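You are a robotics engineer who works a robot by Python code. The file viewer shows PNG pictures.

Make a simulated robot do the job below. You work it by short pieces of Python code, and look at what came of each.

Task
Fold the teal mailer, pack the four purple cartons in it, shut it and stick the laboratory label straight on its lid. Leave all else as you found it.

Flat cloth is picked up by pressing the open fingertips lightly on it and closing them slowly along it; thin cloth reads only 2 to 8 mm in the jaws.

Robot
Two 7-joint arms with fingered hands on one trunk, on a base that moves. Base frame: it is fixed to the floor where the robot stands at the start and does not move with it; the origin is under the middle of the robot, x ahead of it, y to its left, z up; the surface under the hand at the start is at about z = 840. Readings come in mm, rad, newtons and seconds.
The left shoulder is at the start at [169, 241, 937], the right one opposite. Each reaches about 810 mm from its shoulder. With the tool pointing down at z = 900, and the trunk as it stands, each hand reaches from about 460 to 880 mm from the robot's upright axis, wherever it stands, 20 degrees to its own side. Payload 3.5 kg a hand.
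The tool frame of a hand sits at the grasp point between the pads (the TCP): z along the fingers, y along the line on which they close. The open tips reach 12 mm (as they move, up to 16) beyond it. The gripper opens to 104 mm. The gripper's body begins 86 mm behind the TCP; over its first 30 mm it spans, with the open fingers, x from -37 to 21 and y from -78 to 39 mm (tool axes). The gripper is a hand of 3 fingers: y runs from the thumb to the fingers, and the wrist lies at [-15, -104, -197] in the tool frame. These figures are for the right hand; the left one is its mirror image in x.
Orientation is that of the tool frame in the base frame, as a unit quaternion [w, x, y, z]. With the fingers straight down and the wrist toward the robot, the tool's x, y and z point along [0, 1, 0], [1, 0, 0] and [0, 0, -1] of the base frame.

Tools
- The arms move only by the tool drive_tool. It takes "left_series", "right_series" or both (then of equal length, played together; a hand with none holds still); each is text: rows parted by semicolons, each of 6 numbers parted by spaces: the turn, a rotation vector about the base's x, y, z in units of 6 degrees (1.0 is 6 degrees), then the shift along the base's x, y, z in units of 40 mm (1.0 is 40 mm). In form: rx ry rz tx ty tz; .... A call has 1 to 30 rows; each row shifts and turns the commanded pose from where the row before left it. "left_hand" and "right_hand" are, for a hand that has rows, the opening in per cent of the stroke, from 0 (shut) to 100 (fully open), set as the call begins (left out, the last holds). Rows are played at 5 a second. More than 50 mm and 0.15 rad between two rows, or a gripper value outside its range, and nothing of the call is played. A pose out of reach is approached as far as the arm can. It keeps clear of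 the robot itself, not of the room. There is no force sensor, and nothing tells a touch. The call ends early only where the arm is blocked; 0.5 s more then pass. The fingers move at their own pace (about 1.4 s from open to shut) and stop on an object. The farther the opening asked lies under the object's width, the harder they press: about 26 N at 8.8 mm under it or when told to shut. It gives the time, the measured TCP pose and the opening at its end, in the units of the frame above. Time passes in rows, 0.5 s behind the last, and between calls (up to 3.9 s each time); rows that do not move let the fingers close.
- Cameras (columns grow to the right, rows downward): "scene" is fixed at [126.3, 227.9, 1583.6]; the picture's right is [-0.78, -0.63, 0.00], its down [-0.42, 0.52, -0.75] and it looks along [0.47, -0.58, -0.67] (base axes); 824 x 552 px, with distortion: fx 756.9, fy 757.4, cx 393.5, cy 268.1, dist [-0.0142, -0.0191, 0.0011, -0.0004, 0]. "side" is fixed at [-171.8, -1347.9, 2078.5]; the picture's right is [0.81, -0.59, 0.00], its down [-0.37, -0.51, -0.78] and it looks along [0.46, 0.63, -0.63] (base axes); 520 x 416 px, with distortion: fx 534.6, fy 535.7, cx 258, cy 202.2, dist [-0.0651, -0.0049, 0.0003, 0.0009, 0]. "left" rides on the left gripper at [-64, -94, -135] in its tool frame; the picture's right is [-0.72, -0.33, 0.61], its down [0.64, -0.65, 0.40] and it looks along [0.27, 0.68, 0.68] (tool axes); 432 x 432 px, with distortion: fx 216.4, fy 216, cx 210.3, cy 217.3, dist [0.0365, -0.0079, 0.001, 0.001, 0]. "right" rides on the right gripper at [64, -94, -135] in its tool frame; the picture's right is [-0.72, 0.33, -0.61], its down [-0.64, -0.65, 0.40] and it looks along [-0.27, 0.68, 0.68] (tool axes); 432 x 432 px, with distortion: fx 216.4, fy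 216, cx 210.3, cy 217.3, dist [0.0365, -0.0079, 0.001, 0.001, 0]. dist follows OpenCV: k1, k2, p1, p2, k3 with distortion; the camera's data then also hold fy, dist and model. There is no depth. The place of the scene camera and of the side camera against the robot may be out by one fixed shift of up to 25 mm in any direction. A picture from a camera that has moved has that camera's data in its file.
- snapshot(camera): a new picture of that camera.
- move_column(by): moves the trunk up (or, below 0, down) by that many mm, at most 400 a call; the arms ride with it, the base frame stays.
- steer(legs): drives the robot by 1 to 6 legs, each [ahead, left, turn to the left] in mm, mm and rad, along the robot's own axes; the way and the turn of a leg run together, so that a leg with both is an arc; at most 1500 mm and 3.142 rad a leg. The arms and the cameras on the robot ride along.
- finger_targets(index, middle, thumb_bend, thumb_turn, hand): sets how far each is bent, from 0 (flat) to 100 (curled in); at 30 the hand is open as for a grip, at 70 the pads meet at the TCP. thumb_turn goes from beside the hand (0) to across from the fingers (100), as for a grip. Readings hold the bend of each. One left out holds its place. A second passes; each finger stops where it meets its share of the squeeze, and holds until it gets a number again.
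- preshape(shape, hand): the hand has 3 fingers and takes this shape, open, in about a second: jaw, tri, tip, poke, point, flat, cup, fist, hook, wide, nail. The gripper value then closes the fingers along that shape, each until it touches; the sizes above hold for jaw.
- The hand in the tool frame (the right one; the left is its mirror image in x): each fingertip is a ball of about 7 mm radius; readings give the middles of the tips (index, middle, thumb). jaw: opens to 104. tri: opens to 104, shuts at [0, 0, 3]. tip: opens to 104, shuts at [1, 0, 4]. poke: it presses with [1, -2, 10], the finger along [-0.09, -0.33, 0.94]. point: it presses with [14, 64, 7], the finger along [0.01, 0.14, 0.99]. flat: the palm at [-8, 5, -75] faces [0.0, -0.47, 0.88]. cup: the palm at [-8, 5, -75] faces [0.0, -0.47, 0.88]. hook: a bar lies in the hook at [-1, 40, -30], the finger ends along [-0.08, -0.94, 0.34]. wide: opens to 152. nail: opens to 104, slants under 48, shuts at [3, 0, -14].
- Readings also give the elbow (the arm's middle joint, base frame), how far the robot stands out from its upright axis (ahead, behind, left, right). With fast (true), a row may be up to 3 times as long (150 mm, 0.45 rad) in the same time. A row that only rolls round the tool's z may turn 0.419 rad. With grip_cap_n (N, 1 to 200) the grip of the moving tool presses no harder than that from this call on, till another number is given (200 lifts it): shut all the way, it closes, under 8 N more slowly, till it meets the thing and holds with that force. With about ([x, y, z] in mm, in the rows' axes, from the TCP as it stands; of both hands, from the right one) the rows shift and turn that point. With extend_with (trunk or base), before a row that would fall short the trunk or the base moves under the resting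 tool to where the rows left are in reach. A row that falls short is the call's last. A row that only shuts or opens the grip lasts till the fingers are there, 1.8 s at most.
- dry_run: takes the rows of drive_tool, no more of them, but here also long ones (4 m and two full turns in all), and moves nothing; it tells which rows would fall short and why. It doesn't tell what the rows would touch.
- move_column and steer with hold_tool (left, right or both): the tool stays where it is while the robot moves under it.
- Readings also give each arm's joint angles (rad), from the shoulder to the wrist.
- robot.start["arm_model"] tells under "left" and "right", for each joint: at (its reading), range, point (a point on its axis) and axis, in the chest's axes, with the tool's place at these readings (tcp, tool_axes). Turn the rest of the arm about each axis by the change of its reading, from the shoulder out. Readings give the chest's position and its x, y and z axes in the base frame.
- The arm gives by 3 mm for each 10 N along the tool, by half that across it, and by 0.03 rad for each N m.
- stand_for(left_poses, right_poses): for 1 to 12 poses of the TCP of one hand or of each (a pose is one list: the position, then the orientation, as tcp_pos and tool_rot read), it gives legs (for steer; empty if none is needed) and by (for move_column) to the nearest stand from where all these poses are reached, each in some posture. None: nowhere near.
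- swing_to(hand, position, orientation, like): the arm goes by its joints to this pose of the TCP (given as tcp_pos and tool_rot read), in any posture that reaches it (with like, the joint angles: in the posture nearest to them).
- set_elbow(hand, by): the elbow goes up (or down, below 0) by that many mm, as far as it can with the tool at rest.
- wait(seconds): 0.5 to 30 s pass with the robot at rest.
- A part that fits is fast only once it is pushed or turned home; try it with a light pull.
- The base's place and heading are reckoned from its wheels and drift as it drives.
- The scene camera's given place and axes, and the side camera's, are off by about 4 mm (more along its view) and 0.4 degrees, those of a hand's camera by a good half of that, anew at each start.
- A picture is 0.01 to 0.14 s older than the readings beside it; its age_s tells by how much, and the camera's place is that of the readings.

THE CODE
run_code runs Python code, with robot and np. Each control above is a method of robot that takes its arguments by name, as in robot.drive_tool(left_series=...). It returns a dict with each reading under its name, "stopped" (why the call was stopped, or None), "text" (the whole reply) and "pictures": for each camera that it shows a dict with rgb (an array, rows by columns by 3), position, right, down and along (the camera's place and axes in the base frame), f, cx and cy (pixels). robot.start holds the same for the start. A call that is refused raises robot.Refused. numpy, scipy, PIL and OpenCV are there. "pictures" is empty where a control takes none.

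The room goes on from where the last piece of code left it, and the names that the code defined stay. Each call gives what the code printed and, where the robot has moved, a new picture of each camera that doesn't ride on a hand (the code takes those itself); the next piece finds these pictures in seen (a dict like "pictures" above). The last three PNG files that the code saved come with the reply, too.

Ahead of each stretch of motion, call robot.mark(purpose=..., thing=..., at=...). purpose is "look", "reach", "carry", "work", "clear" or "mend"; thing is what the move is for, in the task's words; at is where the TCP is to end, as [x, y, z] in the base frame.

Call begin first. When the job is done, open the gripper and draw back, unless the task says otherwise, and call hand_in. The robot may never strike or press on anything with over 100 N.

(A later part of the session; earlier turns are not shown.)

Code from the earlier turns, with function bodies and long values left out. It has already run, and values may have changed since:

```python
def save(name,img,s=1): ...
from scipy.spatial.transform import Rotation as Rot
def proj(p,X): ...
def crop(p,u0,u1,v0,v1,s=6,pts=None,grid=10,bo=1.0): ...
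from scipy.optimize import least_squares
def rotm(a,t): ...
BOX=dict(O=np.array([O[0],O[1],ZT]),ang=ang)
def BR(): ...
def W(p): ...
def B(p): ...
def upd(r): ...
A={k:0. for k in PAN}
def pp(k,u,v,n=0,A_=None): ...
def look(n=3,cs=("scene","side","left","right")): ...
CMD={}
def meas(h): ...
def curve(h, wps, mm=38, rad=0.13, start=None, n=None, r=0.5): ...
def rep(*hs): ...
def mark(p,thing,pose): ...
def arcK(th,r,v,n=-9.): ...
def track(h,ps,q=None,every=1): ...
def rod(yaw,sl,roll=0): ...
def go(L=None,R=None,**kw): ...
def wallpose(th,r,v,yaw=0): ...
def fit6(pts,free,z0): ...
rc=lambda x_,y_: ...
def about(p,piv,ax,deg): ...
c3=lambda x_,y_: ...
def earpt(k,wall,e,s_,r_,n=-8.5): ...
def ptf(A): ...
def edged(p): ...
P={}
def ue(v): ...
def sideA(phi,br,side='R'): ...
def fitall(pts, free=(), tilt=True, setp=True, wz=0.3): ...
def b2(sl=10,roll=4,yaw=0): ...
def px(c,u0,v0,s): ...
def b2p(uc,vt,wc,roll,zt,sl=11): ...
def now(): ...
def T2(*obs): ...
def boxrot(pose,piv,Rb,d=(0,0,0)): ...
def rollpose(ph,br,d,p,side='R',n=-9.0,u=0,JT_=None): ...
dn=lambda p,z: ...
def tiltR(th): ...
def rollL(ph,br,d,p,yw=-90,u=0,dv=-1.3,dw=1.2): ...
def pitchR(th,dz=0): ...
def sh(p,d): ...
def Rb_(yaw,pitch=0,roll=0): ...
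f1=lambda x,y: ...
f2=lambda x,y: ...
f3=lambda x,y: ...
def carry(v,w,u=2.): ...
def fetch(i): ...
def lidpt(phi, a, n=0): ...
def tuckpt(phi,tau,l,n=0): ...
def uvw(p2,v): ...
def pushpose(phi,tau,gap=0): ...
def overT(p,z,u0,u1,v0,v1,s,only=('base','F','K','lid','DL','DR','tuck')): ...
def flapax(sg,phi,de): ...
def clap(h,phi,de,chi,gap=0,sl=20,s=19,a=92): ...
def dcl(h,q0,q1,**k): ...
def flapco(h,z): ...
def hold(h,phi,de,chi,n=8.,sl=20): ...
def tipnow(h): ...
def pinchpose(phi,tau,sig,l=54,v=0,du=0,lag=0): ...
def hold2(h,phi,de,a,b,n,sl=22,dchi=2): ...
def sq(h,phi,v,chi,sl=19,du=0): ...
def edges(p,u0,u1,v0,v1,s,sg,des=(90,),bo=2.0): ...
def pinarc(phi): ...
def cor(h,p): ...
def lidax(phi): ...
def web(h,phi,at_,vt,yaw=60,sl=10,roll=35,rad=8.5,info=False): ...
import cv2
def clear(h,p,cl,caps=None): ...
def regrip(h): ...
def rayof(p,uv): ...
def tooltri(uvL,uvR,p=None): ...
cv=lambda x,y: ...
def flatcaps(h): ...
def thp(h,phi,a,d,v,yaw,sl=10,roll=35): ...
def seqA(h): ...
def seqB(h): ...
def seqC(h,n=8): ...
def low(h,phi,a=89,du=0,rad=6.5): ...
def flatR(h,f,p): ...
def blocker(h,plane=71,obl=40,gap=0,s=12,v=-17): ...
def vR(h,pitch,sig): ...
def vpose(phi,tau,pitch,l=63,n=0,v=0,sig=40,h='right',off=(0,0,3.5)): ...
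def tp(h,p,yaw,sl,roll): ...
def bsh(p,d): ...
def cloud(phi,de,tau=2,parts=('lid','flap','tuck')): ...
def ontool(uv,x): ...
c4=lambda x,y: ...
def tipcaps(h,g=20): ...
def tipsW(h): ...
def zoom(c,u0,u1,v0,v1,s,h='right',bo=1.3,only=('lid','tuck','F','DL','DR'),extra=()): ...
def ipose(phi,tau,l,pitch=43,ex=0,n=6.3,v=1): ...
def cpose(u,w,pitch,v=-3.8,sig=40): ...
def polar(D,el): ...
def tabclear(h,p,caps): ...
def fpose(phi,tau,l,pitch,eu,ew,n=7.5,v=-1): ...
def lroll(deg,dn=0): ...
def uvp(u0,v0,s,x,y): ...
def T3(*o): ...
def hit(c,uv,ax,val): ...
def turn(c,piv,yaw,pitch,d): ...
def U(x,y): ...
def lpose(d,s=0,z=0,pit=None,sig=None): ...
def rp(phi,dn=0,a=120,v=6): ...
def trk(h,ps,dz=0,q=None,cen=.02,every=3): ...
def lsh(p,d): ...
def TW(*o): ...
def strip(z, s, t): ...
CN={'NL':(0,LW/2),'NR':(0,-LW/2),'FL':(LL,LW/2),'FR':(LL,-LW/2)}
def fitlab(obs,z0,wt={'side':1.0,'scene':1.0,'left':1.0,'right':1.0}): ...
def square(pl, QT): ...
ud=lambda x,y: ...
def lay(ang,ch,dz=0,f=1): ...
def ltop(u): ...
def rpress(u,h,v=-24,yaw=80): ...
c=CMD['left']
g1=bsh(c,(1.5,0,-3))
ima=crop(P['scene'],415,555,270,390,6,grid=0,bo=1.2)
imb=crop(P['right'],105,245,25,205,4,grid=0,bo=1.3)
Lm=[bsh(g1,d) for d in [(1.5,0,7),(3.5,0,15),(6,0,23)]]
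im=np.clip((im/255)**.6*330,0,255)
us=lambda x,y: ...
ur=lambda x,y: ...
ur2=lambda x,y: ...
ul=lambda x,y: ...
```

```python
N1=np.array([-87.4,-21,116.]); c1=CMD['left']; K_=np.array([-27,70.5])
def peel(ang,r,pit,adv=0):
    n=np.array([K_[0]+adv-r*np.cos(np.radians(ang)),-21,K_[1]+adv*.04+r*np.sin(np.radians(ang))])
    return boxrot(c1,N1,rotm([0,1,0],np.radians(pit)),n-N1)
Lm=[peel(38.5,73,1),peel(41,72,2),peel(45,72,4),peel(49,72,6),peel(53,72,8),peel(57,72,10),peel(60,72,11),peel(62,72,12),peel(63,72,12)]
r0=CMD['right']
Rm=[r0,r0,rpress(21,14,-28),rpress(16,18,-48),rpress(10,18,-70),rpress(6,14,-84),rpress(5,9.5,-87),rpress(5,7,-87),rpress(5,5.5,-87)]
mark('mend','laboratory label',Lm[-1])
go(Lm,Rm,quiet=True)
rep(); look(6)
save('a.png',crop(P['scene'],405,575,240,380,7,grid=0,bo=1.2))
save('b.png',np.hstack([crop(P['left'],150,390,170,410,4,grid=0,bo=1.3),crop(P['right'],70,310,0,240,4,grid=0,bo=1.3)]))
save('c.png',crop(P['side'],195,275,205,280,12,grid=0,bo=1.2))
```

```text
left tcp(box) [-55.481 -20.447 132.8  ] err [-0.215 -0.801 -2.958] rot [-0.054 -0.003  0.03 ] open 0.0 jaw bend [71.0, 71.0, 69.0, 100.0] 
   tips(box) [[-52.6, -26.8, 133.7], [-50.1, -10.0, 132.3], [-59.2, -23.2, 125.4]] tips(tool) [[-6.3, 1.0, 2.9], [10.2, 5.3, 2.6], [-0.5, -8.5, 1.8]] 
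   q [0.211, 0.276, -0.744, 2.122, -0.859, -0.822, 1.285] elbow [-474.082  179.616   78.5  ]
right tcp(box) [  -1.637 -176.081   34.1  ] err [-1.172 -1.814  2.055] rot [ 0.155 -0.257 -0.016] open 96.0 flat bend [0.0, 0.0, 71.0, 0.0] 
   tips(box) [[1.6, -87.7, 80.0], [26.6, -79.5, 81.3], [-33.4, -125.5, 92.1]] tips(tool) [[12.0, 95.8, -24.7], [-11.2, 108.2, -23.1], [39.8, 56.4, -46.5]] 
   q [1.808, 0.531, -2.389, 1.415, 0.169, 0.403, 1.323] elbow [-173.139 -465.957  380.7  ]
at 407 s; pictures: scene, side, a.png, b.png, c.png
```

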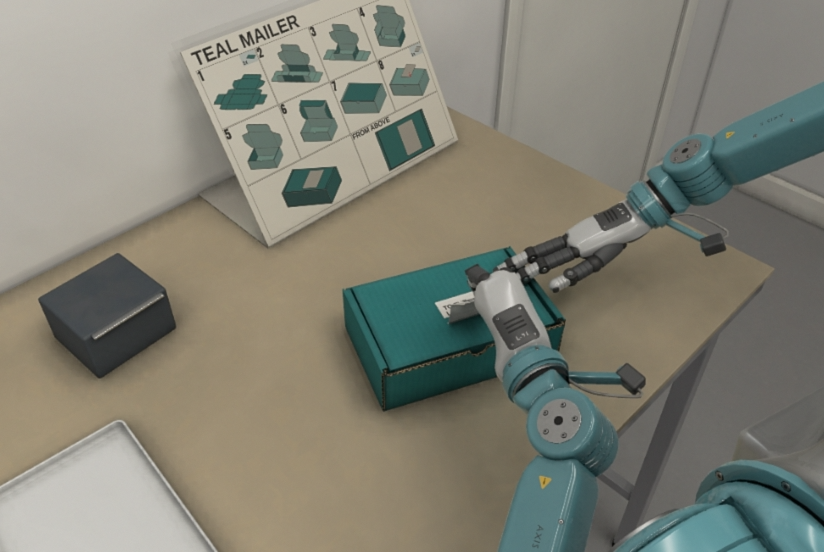

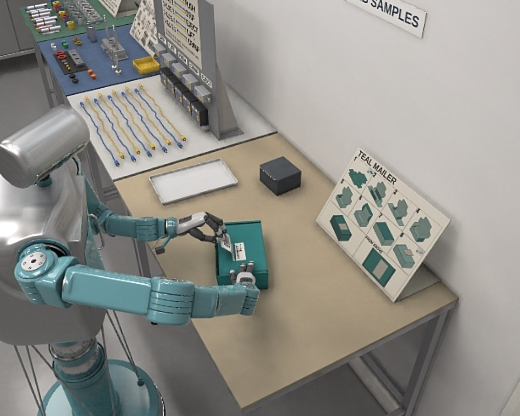

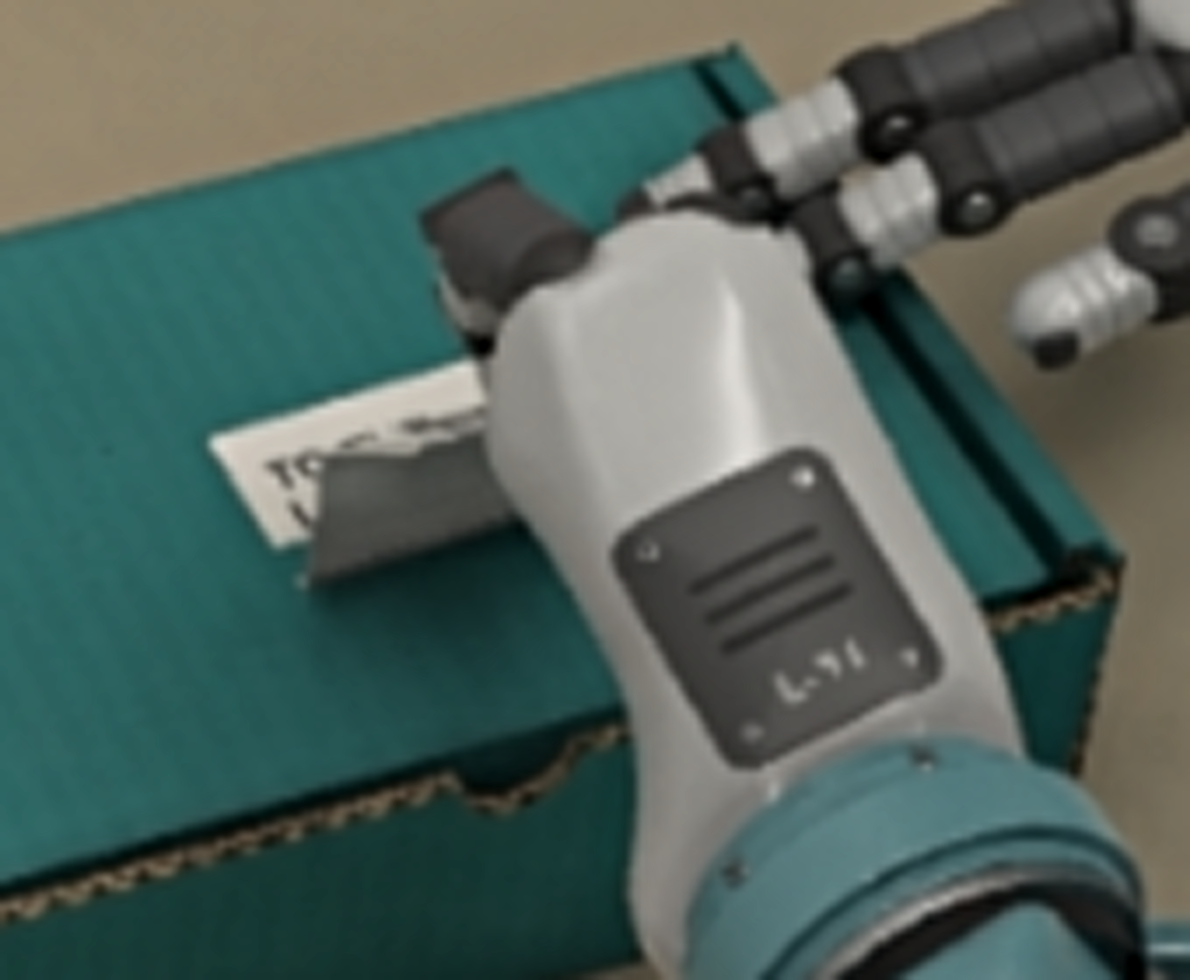

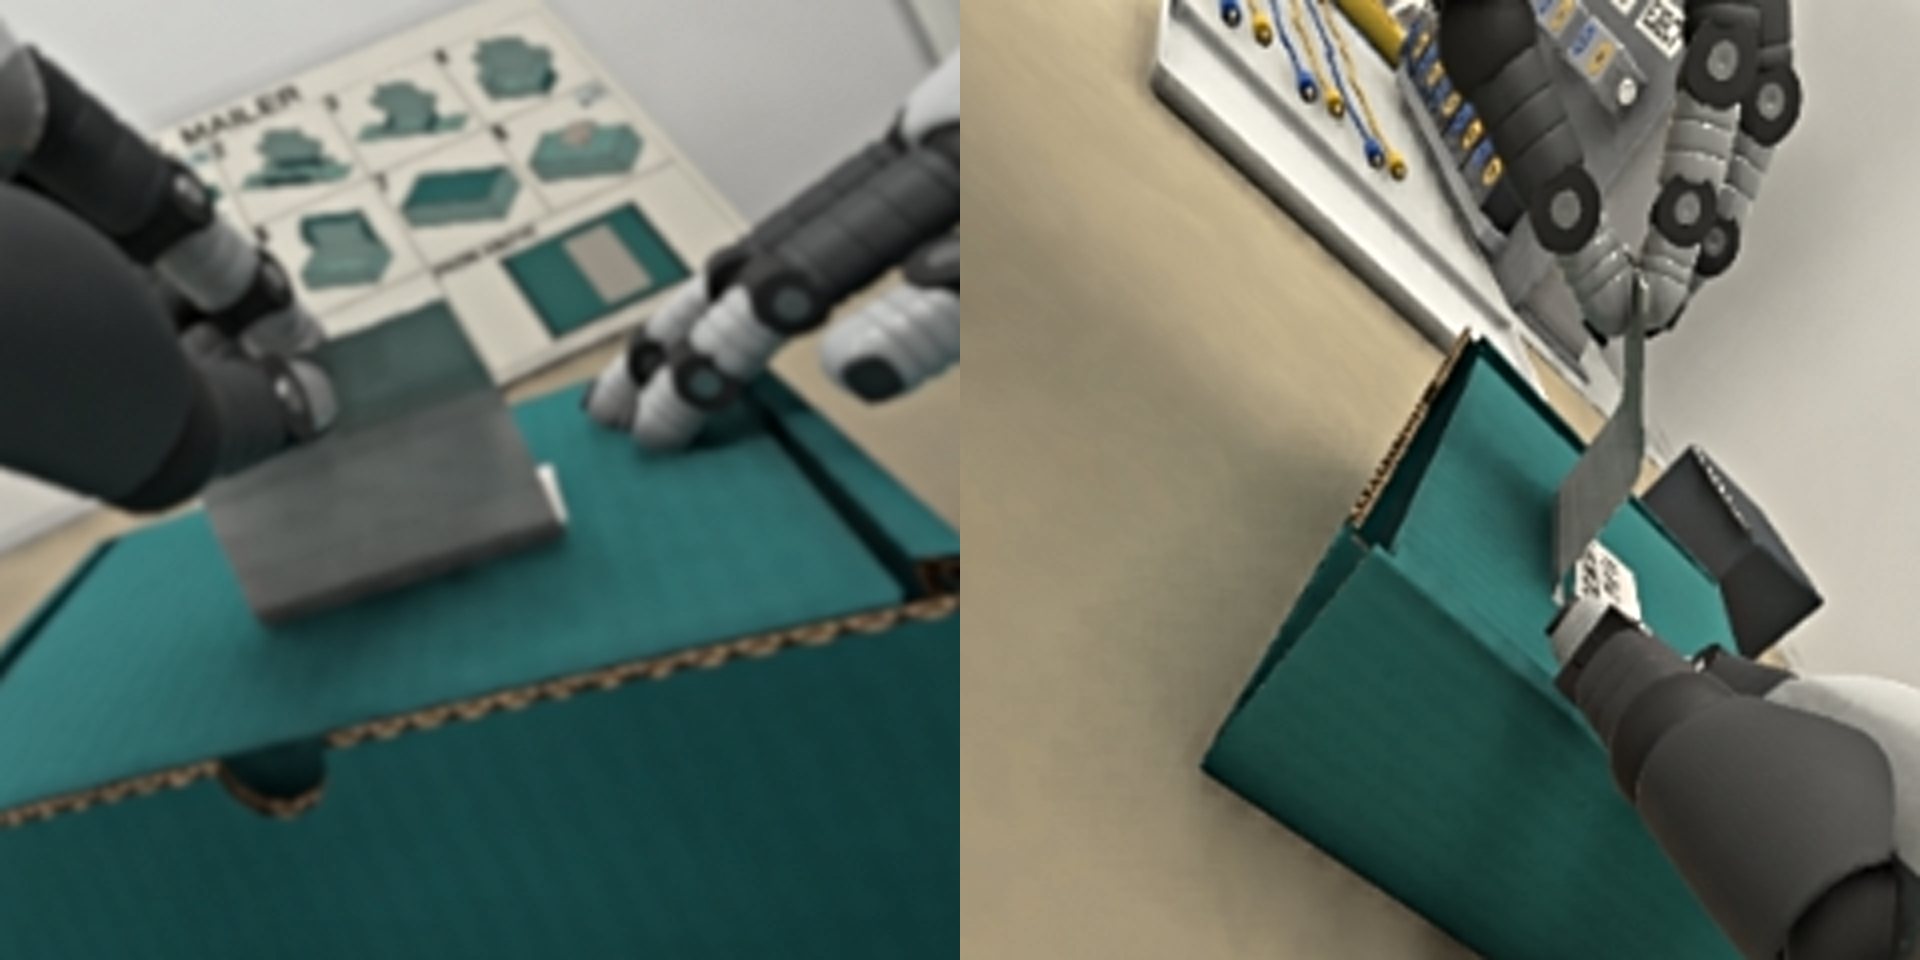

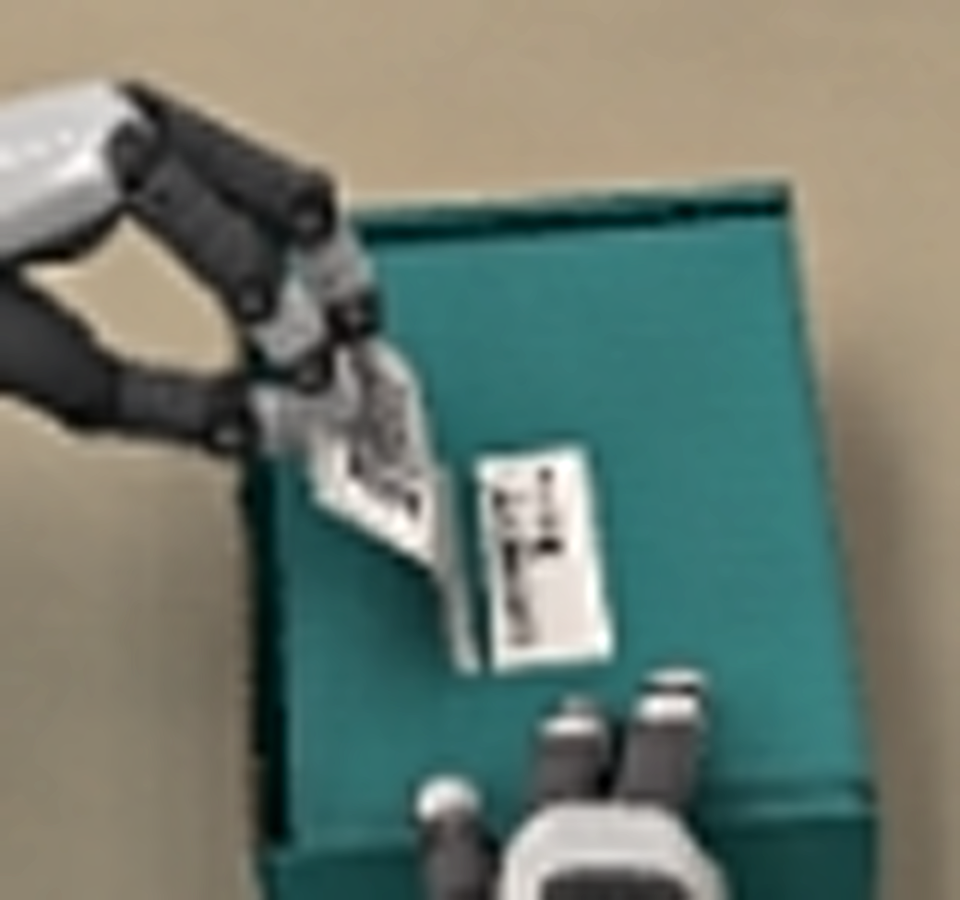

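```python
Lm=[peel(64,77,12,1),peel(65,82,12,3),peel(66,87,12,6),peel(66,92,12,10)]
print([B(p[0]).round(1).tolist() for p in Lm])
mark('mend','laboratory label',Lm[-1])
go(Lm,None,quiet=True)
rep(); look(6)
save('a.png',crop(P['scene'],405,575,240,380,7,grid=0,bo=1.2))
save('b.png',np.hstack([crop(P['left'],150,390,170,410,4,grid=0,bo=1.3),crop(P['right'],130,290,20,180,6,grid=0,bo=1.3)]))
save('c.png',crop(P['side'],195,275,205,280,12,grid=0,bo=1.2))
```

```text
[[-55.3, -19.6, 140.9], [-54.2, -19.6, 146.0], [-52.0, -19.6, 151.3], [-50.0, -19.6, 156.1]]
left tcp(box) [-49.307 -20.249 152.9  ] err [ 0.692 -0.603 -3.151] rot [-0.054 -0.003  0.03 ] open 0.0 jaw bend [71.0, 71.0, 69.0, 100.0] 
   tips(box) [[-44.9, -26.3, 154.1], [-44.0, -11.2, 150.4], [-53.0, -23.7, 144.5]] tips(tool) [[-6.1, 2.2, 4.0], [9.5, 3.4, 4.0], [-0.9, -9.4, 2.6]] 
   q [0.257, 0.265, -0.74, 2.152, -0.787, -0.867, 1.216] elbow [-461.476  180.166   76.9  ]
right tcp(box) [   0.25  -175.535   33.9  ] err [ 0.715 -1.268  1.855] rot [ 0.636 -0.284 -0.05 ] open 96.0 flat bend [0.0, 0.0, 71.0, 0.0] 
   tips(box) [[3.0, -87.2, 80.2], [28.1, -80.1, 77.4], [-31.5, -125.4, 92.3]] tips(tool) [[12.6, 95.9, -24.4], [-10.9, 106.3, -18.9], [39.8, 56.4, -46.5]] 
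   q [1.805, 0.536, -2.381, 1.417, 0.169, 0.405, 1.314] elbow [-172.935 -467.466  376.9  ]
at 409 s; pictures: scene, side, a.png, b.png, c.png
```

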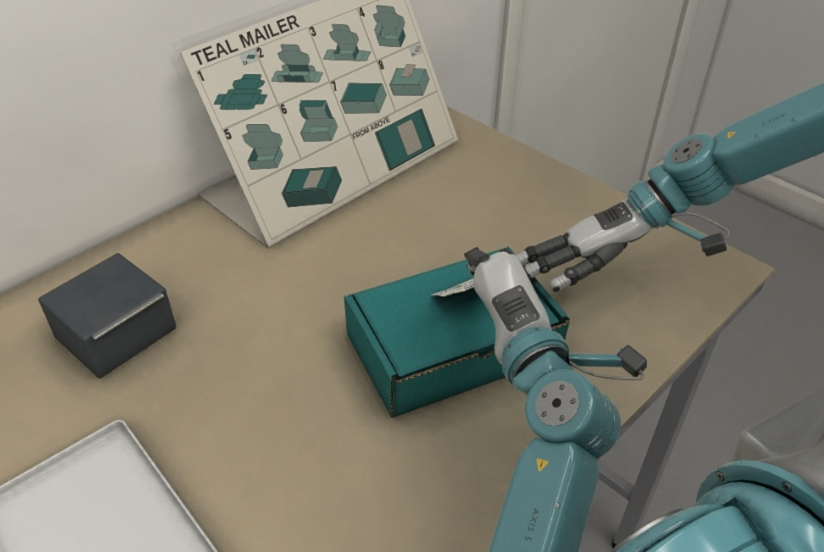

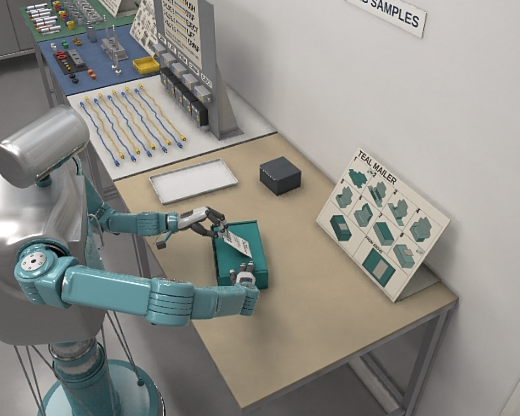

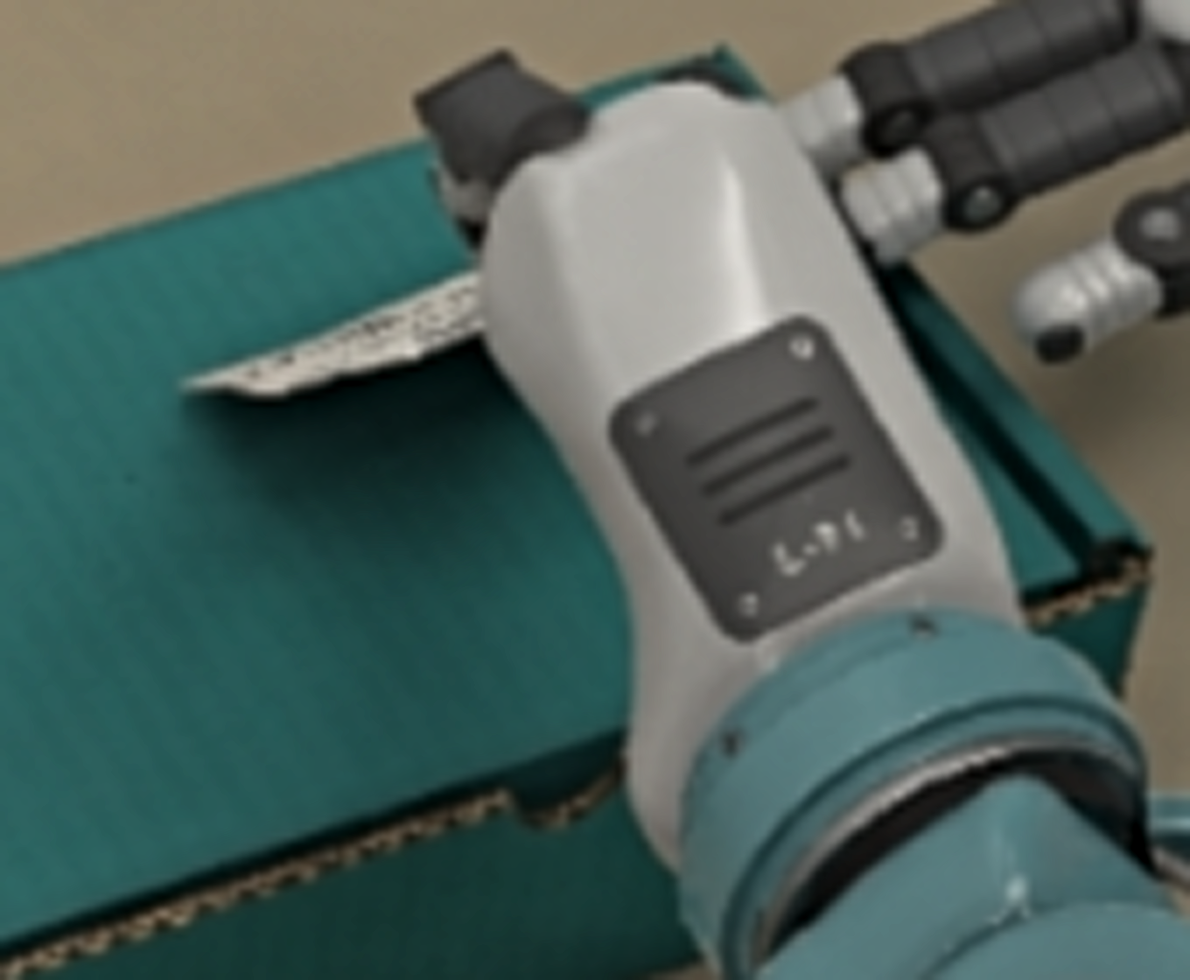

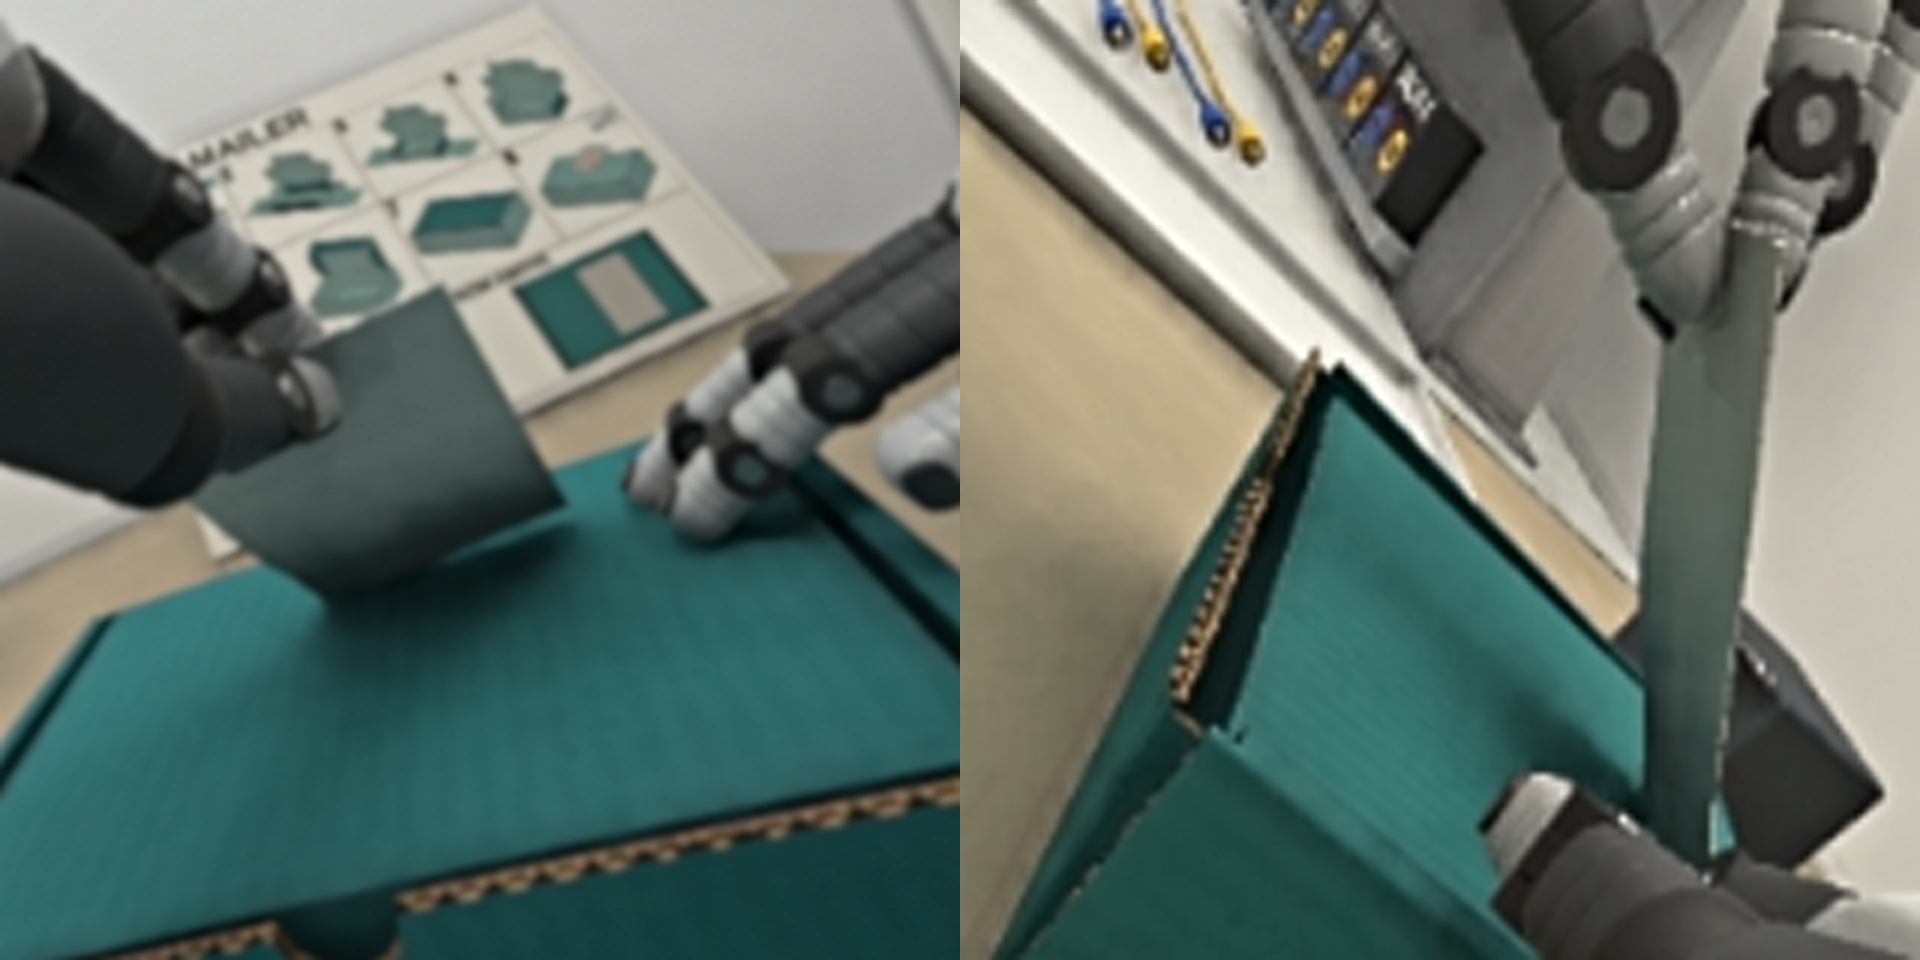

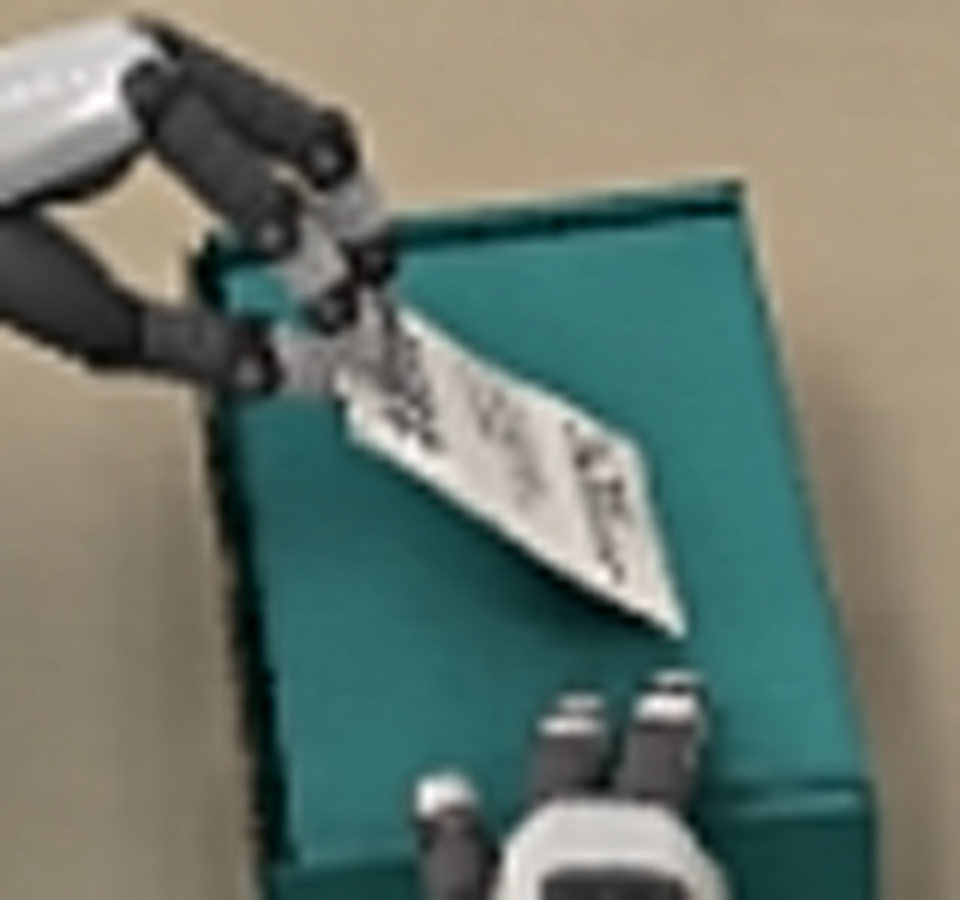

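```python
save('a.png',crop(P['scene'],335,585,235,425,6,grid=0,bo=1.2))
im=crop(P['left'],160,400,215,385,6,grid=0,bo=1.3).astype(float); save('b.png',np.clip((im/255)**.7*300,0,255))
save('c.png',np.hstack([crop(P['right'],115,295,40,250,6,grid=0,bo=1.3),np.pad(crop(P['side'],205,275,212,296,12,grid=0,bo=1.2),((0,1260-1008),(0,0),(0,0)))]))
```

```text
at 409 s; pictures: a.png, b.png, c.png
```

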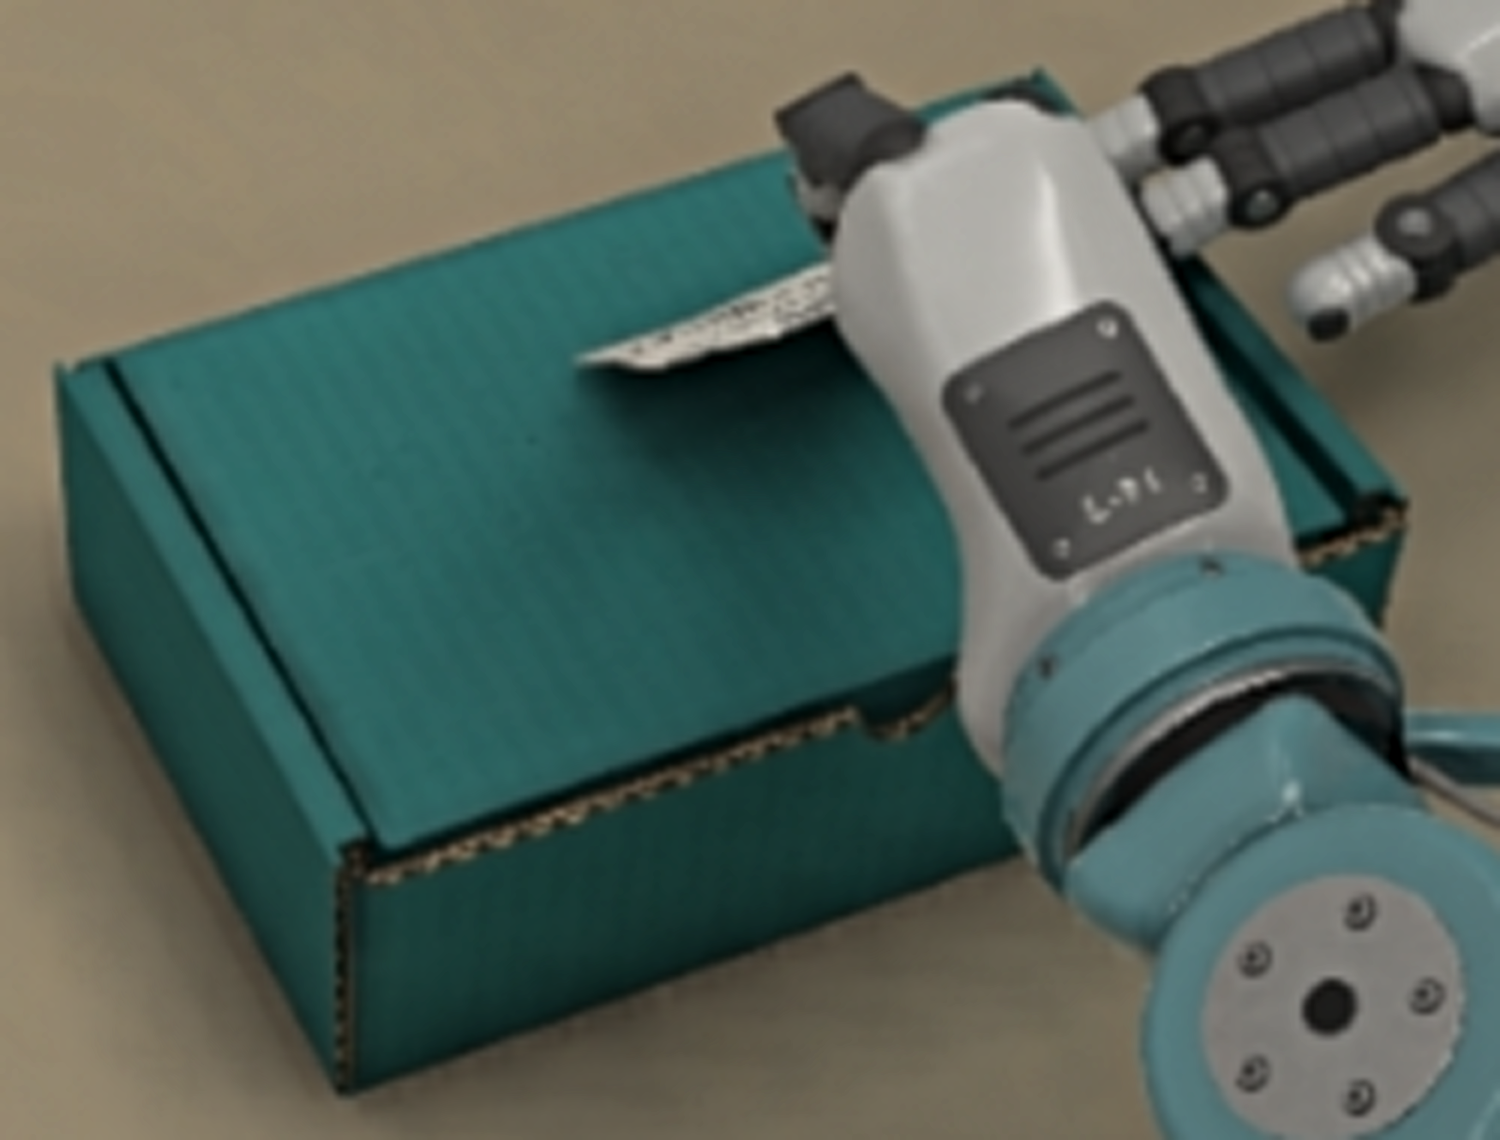

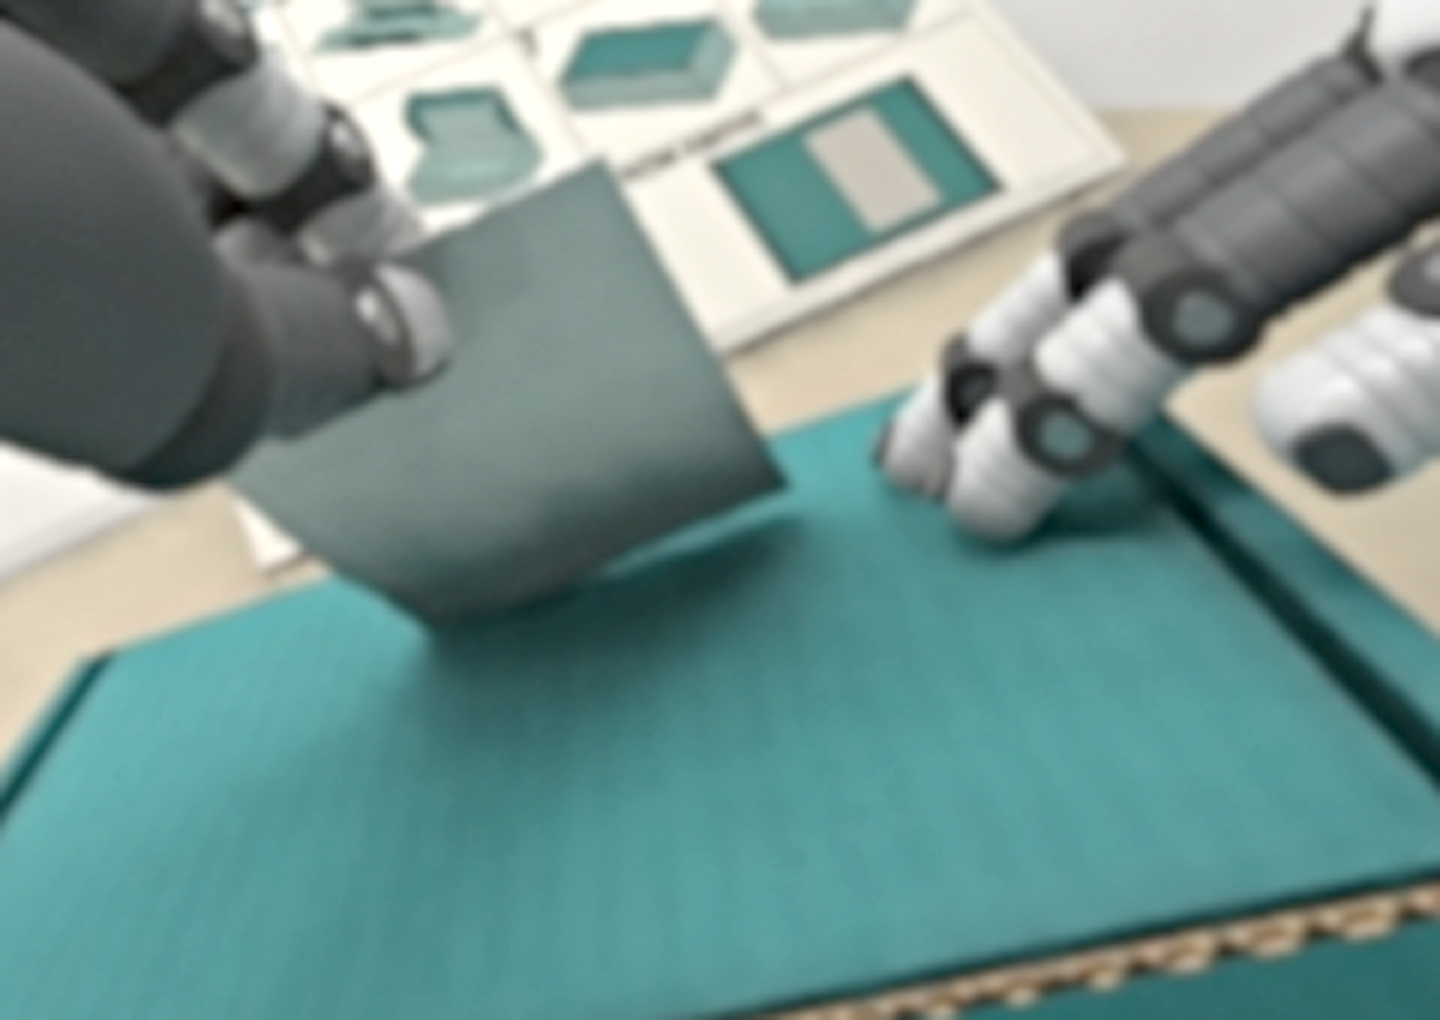

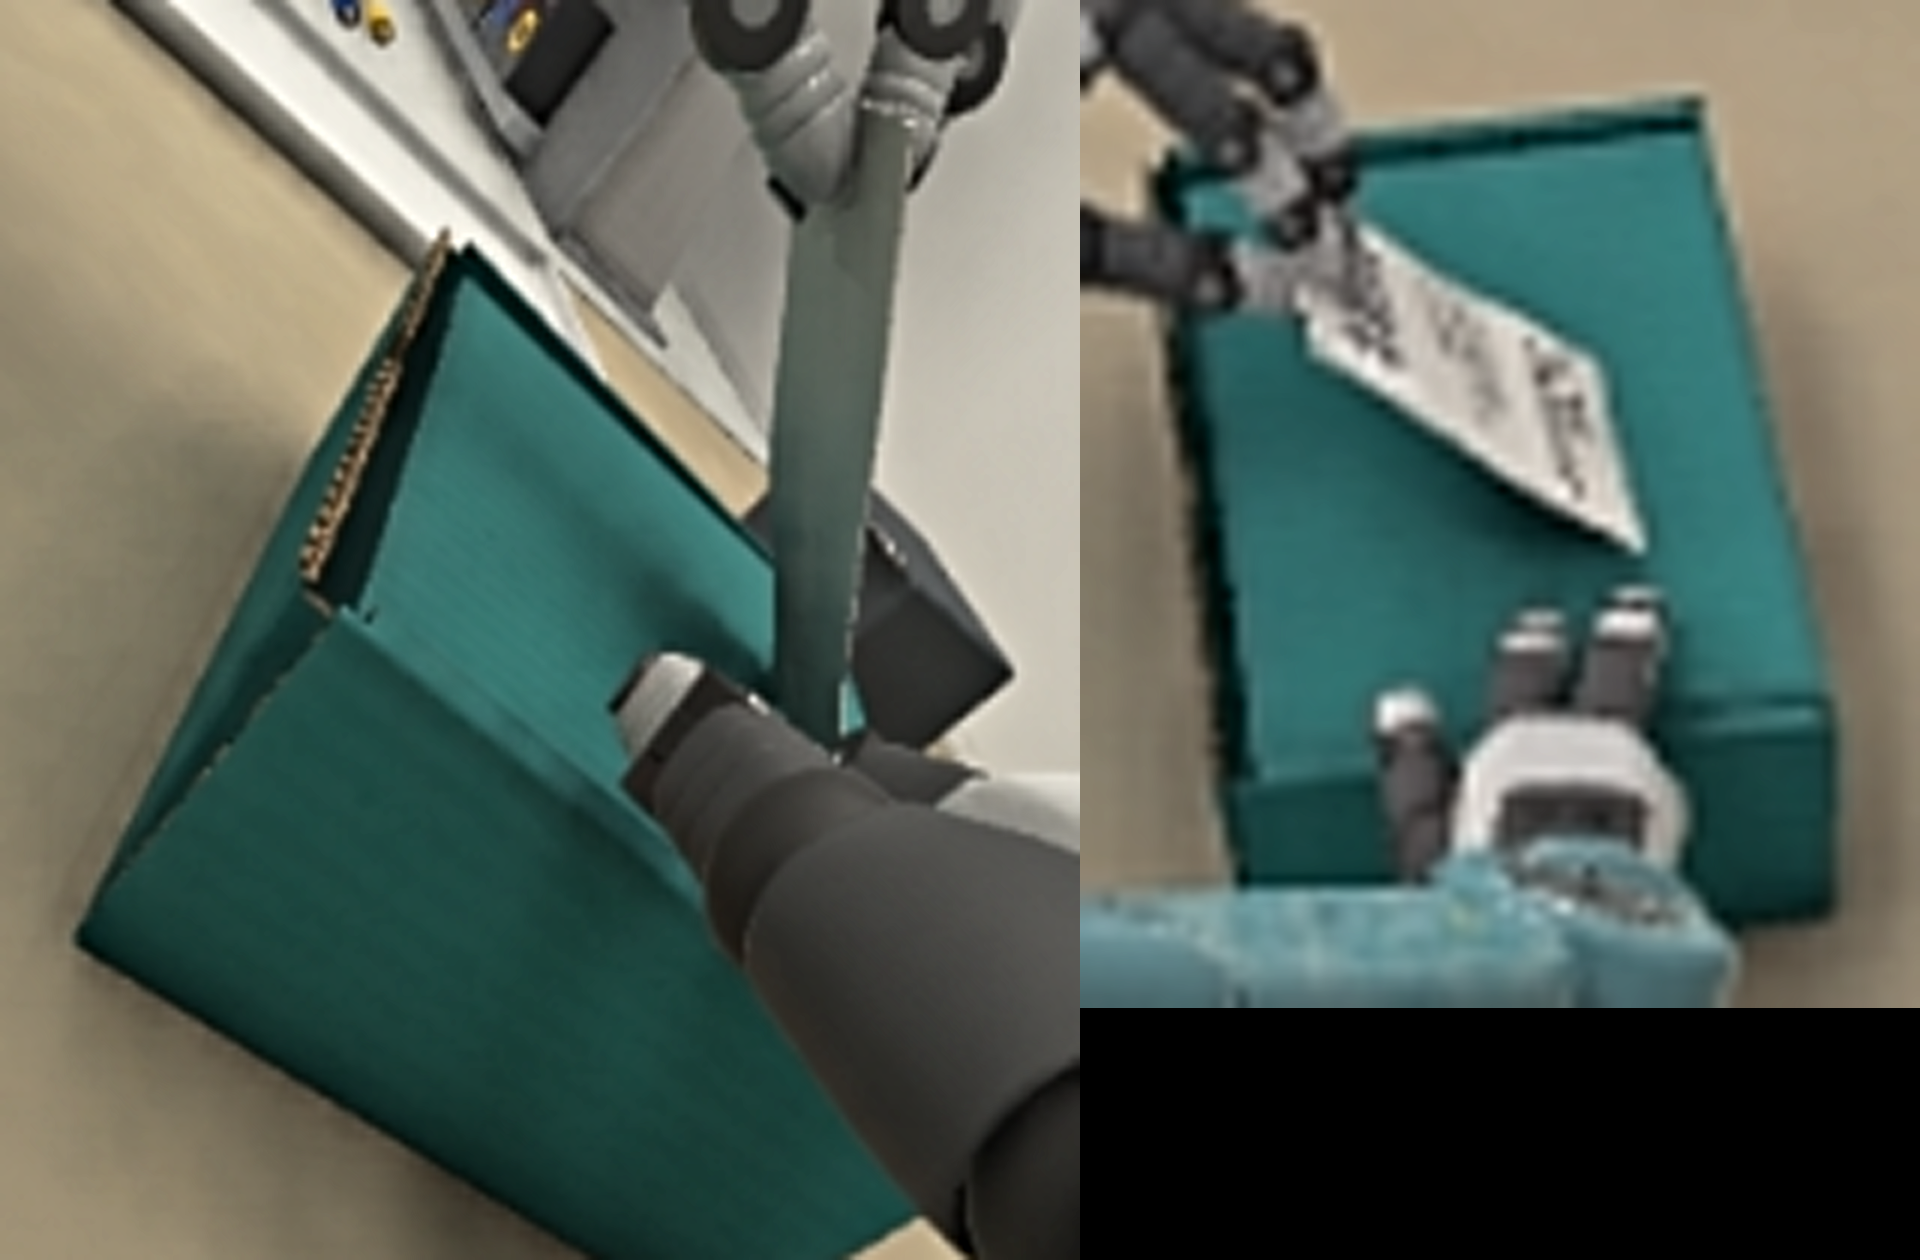

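```python
def adjust(pts):
    P0={c:dict(P[c]) for c in ('scene','side','left','right')}
    for c in P0:
        pc=[p for p in pts if p[0]==c]
        if len(pc)<2: continue
        X=np.array([W(pp(*p[1:5])) for p in pc]); uv=np.array([p[5:] for p in pc])
        def mk(x):
            q=dict(P0[c]); Rr=Rot.from_rotvec(x[:3]).as_matrix()
            for k in('right','down','along'): q[k]=Rr@np.array(P0[c][k])
            q['position']=P0[c]['position']+x[3:]; return q
        s=least_squares(lambda x:np.r_[(proj(mk(x),X)-uv).ravel(),x[:3]/.008,x[3:]/3],np.zeros(6),loss='soft_l1')
        P[c]=mk(s.x); print(c,np.degrees(s.x[:3]).round(2),s.x[3:].round(1),np.abs(s.fun[:-6]).mean().round(2))
s6=px('scene',335,235,6); l6=px('left',160,215,6); r6=px('right',115,40,6); d12=px('side',205-90,212,12)
pts=[s6('lid',284,106,-1.5,386,848),s6('lid',143,106,-1.5,117,356),s6('lid',284,-106,-1.5,1346,520),s6('F',-143,12,0,855,713),s6('F',-143,114,0,363,880),s6('F',-143,-114,0,1403,522),s6('OR',73,-189,-1.5,1040,66),s6('OL',73,189,-1.5,55,362),
 l6('lid',143,106,-1.5,112,655),l6('OL',73,189,-1.5,85,657),
 r6('lid',284,106,-1.5,462,278),r6('F',-143,114,0,446,230),r6('F',-143,-114,0,310,580),r6('OR',-73,-117.5,-1.5,72,943),
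 d12('lid',143,106,-1.5,1700,132),d12('lid',284,106,-1.5,1183,188),d12('lid',143,-106,-1.5,1825,695),d12('OR',73,-117.5,-1.5,1838,915)]
z=fitall(pts,free=('lid',),tilt=True); print('phi',180-A['K']-A['lid']); adjust(pts)
us=lambda x,y:('scene',uvp(335,235,6,x,y)); ul=lambda x,y:('left',uvp(160,215,6,x,y)); ur=lambda x,y:('right',uvp(115,40,6,x,y)); ud=lambda x,y:('side',uvp(115,212,12,x,y))
obs=[('NR',ul(603,155)),('FR',ul(792,487)),('FL',ul(433,635)),('NR',ur(912,125)),('FL',ur(778,665)),('NR',ud(1310,350)),('FR',ud(1648,558)),('FL',ud(1596,358)),('FL',us(572,362)),('NL',us(770,338))]
for k in ('NR','FR','FL'): print(k,T3(*[o for kk,o in obs if kk==k]))
z0=np.r_[W([-55,-20,153]),Rot.from_matrix(BR()@rotm([0,1,0],np.radians(48))).as_rotvec(),-10]
ZL=fitlab(obs,z0); Q=np.array([strip(ZL,*CN[k]) for k in ('NL','NR','FR','FL')]); print(B(Q).round(1))
Rl=BR().T@Rot.from_rotvec(ZL[3:6]).as_matrix(); print('cross',Rl[:,1],'along',Rl[:,0])
pl=meas('left'); QT=(Q-pl[0])@pl[1]; print(QT.round(1)); rep()
```

```text
d [-5.6 -3.2 -0.5] yaw/pitch/roll [2.9 0.2 0. ] {'lid': 90.5}
res [('lelid', [1.9, -0.4])]
{'O': array([ 475.897, -341.811,  840.   ]), 'ang': np.float64(-0.4879702875655664)}
phi -2.4572993637926146
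scene [ 0.02 -0.06 -0.04] [-0.4  0.2  0.1] 0.32
side [ 0.02 -0.    0.03] [-0.1  0.1  0.1] 0.36
left [-0.03  0.04 -0.03] [-0.2 -0.4 -0.2] 0.89
right [-0.06 -0.23  0.03] [-0.8 -0.8  0.8] 0.39
NR (array([-48.3, -54.8, 156.7]), array([0.6, 0.5, 0.8]))
FR (array([ 33.4, -56.3,  76.6]), array([1.3, 1.3]))
FL (array([29.7, 18.9, 73.7]), array([1.2, 1.5, 0.4, 1. ]))
res [('NRle', [1.3, -0.1]), ('FRle', [0.8, -0.8]), ('FLle', [-1.5, 0.3]), ('NRri', [-0.2, -0.5]), ('FLri', [-1.4, 0.6]), ('NRsi', [0.2, -0.1]), ('FRsi', [0.1, -0.7]), ('FLsi', [0.1, 0.1]), ('FLsc', [-0.7, -0.1]), ('NLsc', [-1.1, -0.2])] bend -30
[[-52.   21.5 151.6]
 [-48.3 -55.2 156.8]
 [ 33.6 -56.7  78. ]
 [ 30.   20.1  72.8]]
cross [-0.048  0.997 -0.068] along [ 0.518 -0.034 -0.855]
[[ 34.6   1.5 -13.4]
 [-39.9  -7.2   4. ]
 [-13.1 -16.8 114.1]
 [ 61.4  -8.1  96.7]]
left tcp(box) [-44.556 -14.806 152.9  ] err [ 0.66  -0.638 -3.151] rot [-0.054 -0.     0.03 ] open 0.0 jaw bend [71.0, 71.0, 69.0, 100.0] 
   tips(box) [[-40.4, -21.1, 154.1], [-38.7, -6.0, 150.4], [-48.4, -18.1, 144.5]] tips(tool) [[-6.1, 2.2, 4.0], [9.5, 3.4, 4.0], [-0.9, -9.4, 2.6]] 
   q [0.257, 0.265, -0.74, 2.152, -0.787, -0.867, 1.216] elbow [-445.929  206.439   76.9  ]
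right tcp(box) [  -3.01  -172.425   33.9  ] err [ 0.649 -1.303  1.855] rot [ 0.621 -0.316 -0.05 ] open 96.0 flat bend [0.0, 0.0, 71.0, 0.0] 
   tips(box) [[4.2, -84.4, 80.2], [29.7, -78.6, 77.4], [-32.1, -120.8, 92.3]] tips(tool) [[12.6, 95.9, -24.4], [-10.9, 106.3, -18.9], [39.8, 56.4, -46.5]] 
   q [1.805, 0.536, -2.381, 1.417, 0.169, 0.405, 1.314] elbow [-190.907 -455.111  376.9  ]
at 409 s; pictures: none, as the robot has not moved
```

```python
c=CMD['left']; pv=B(c[0])
Rr=rotm([0,1,0],np.radians(-12))@rotm([0,0,1],np.radians(-2.0))@rotm([1,0,0],np.radians(2.0))
tg=boxrot(c,pv,Rr,np.array([-23,-19,164])-pv)
w1=boxrot(c,pv,np.eye(3),(2,0,14))
Lm=curve('left',[w1,tg],n=6)
for p in Lm: print(B(p[0]).round(),B(p[0]+QT[2:]@p[1].T).round().tolist())
mark('mend','laboratory label',Lm[-1])
go(Lm,None,quiet=True)
rep('left'); look(6)
pl=meas('left'); Qp=pl[0]+QT@pl[1].T
save('a.png',crop(P['scene'],335,585,225,425,6,grid=0,bo=1.2))
im=crop(P['left'],160,400,215,385,6,grid=0,bo=1.3).astype(float); save('b.png',np.clip((im/255)**.7*300,0,255))
save('c.png',np.hstack([crop(P['right'],115,325,30,240,6,grid=0,bo=1.3),np.pad(crop(P['side'],205,275,212,296,12,grid=0,bo=1.2),((0,1260-1008),(0,0),(0,0)))]))
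```

```text
[-42. -14. 167.] [[37.0, -56.0, 93.0], [33.0, 20.0, 88.0]]
[-38. -15. 168.] [[43.0, -57.0, 97.0], [41.0, 20.0, 92.0]]
[-34. -16. 167.] [[50.0, -58.0, 99.0], [48.0, 19.0, 95.0]]
[-31. -17. 166.] [[56.0, -59.0, 101.0], [54.0, 18.0, 98.0]]
[-27. -18. 165.] [[62.0, -60.0, 103.0], [61.0, 17.0, 100.0]]
[-23. -19. 164.] [[68.0, -61.0, 105.0], [68.0, 16.0, 103.0]]
left tcp(box) [-22.761 -20.673 160.3  ] err [ 0.239 -1.673 -3.7  ] rot [-0.146  0.004 -0.068] open 0.0 jaw bend [71.0, 71.0, 69.0, 100.0] 
   tips(box) [[-19.2, -27.2, 162.0], [-16.3, -12.0, 159.4], [-24.9, -24.6, 150.8]] tips(tool) [[-6.1, 2.2, 4.0], [9.5, 3.4, 4.0], [-1.8, -9.9, 2.9]] 
   q [0.241, 0.229, -0.698, 1.99, -1.15, -0.607, 1.489] elbow [-449.78   195.564   75.3  ]
at 410 s; pictures: scene, side, a.png, b.png
```

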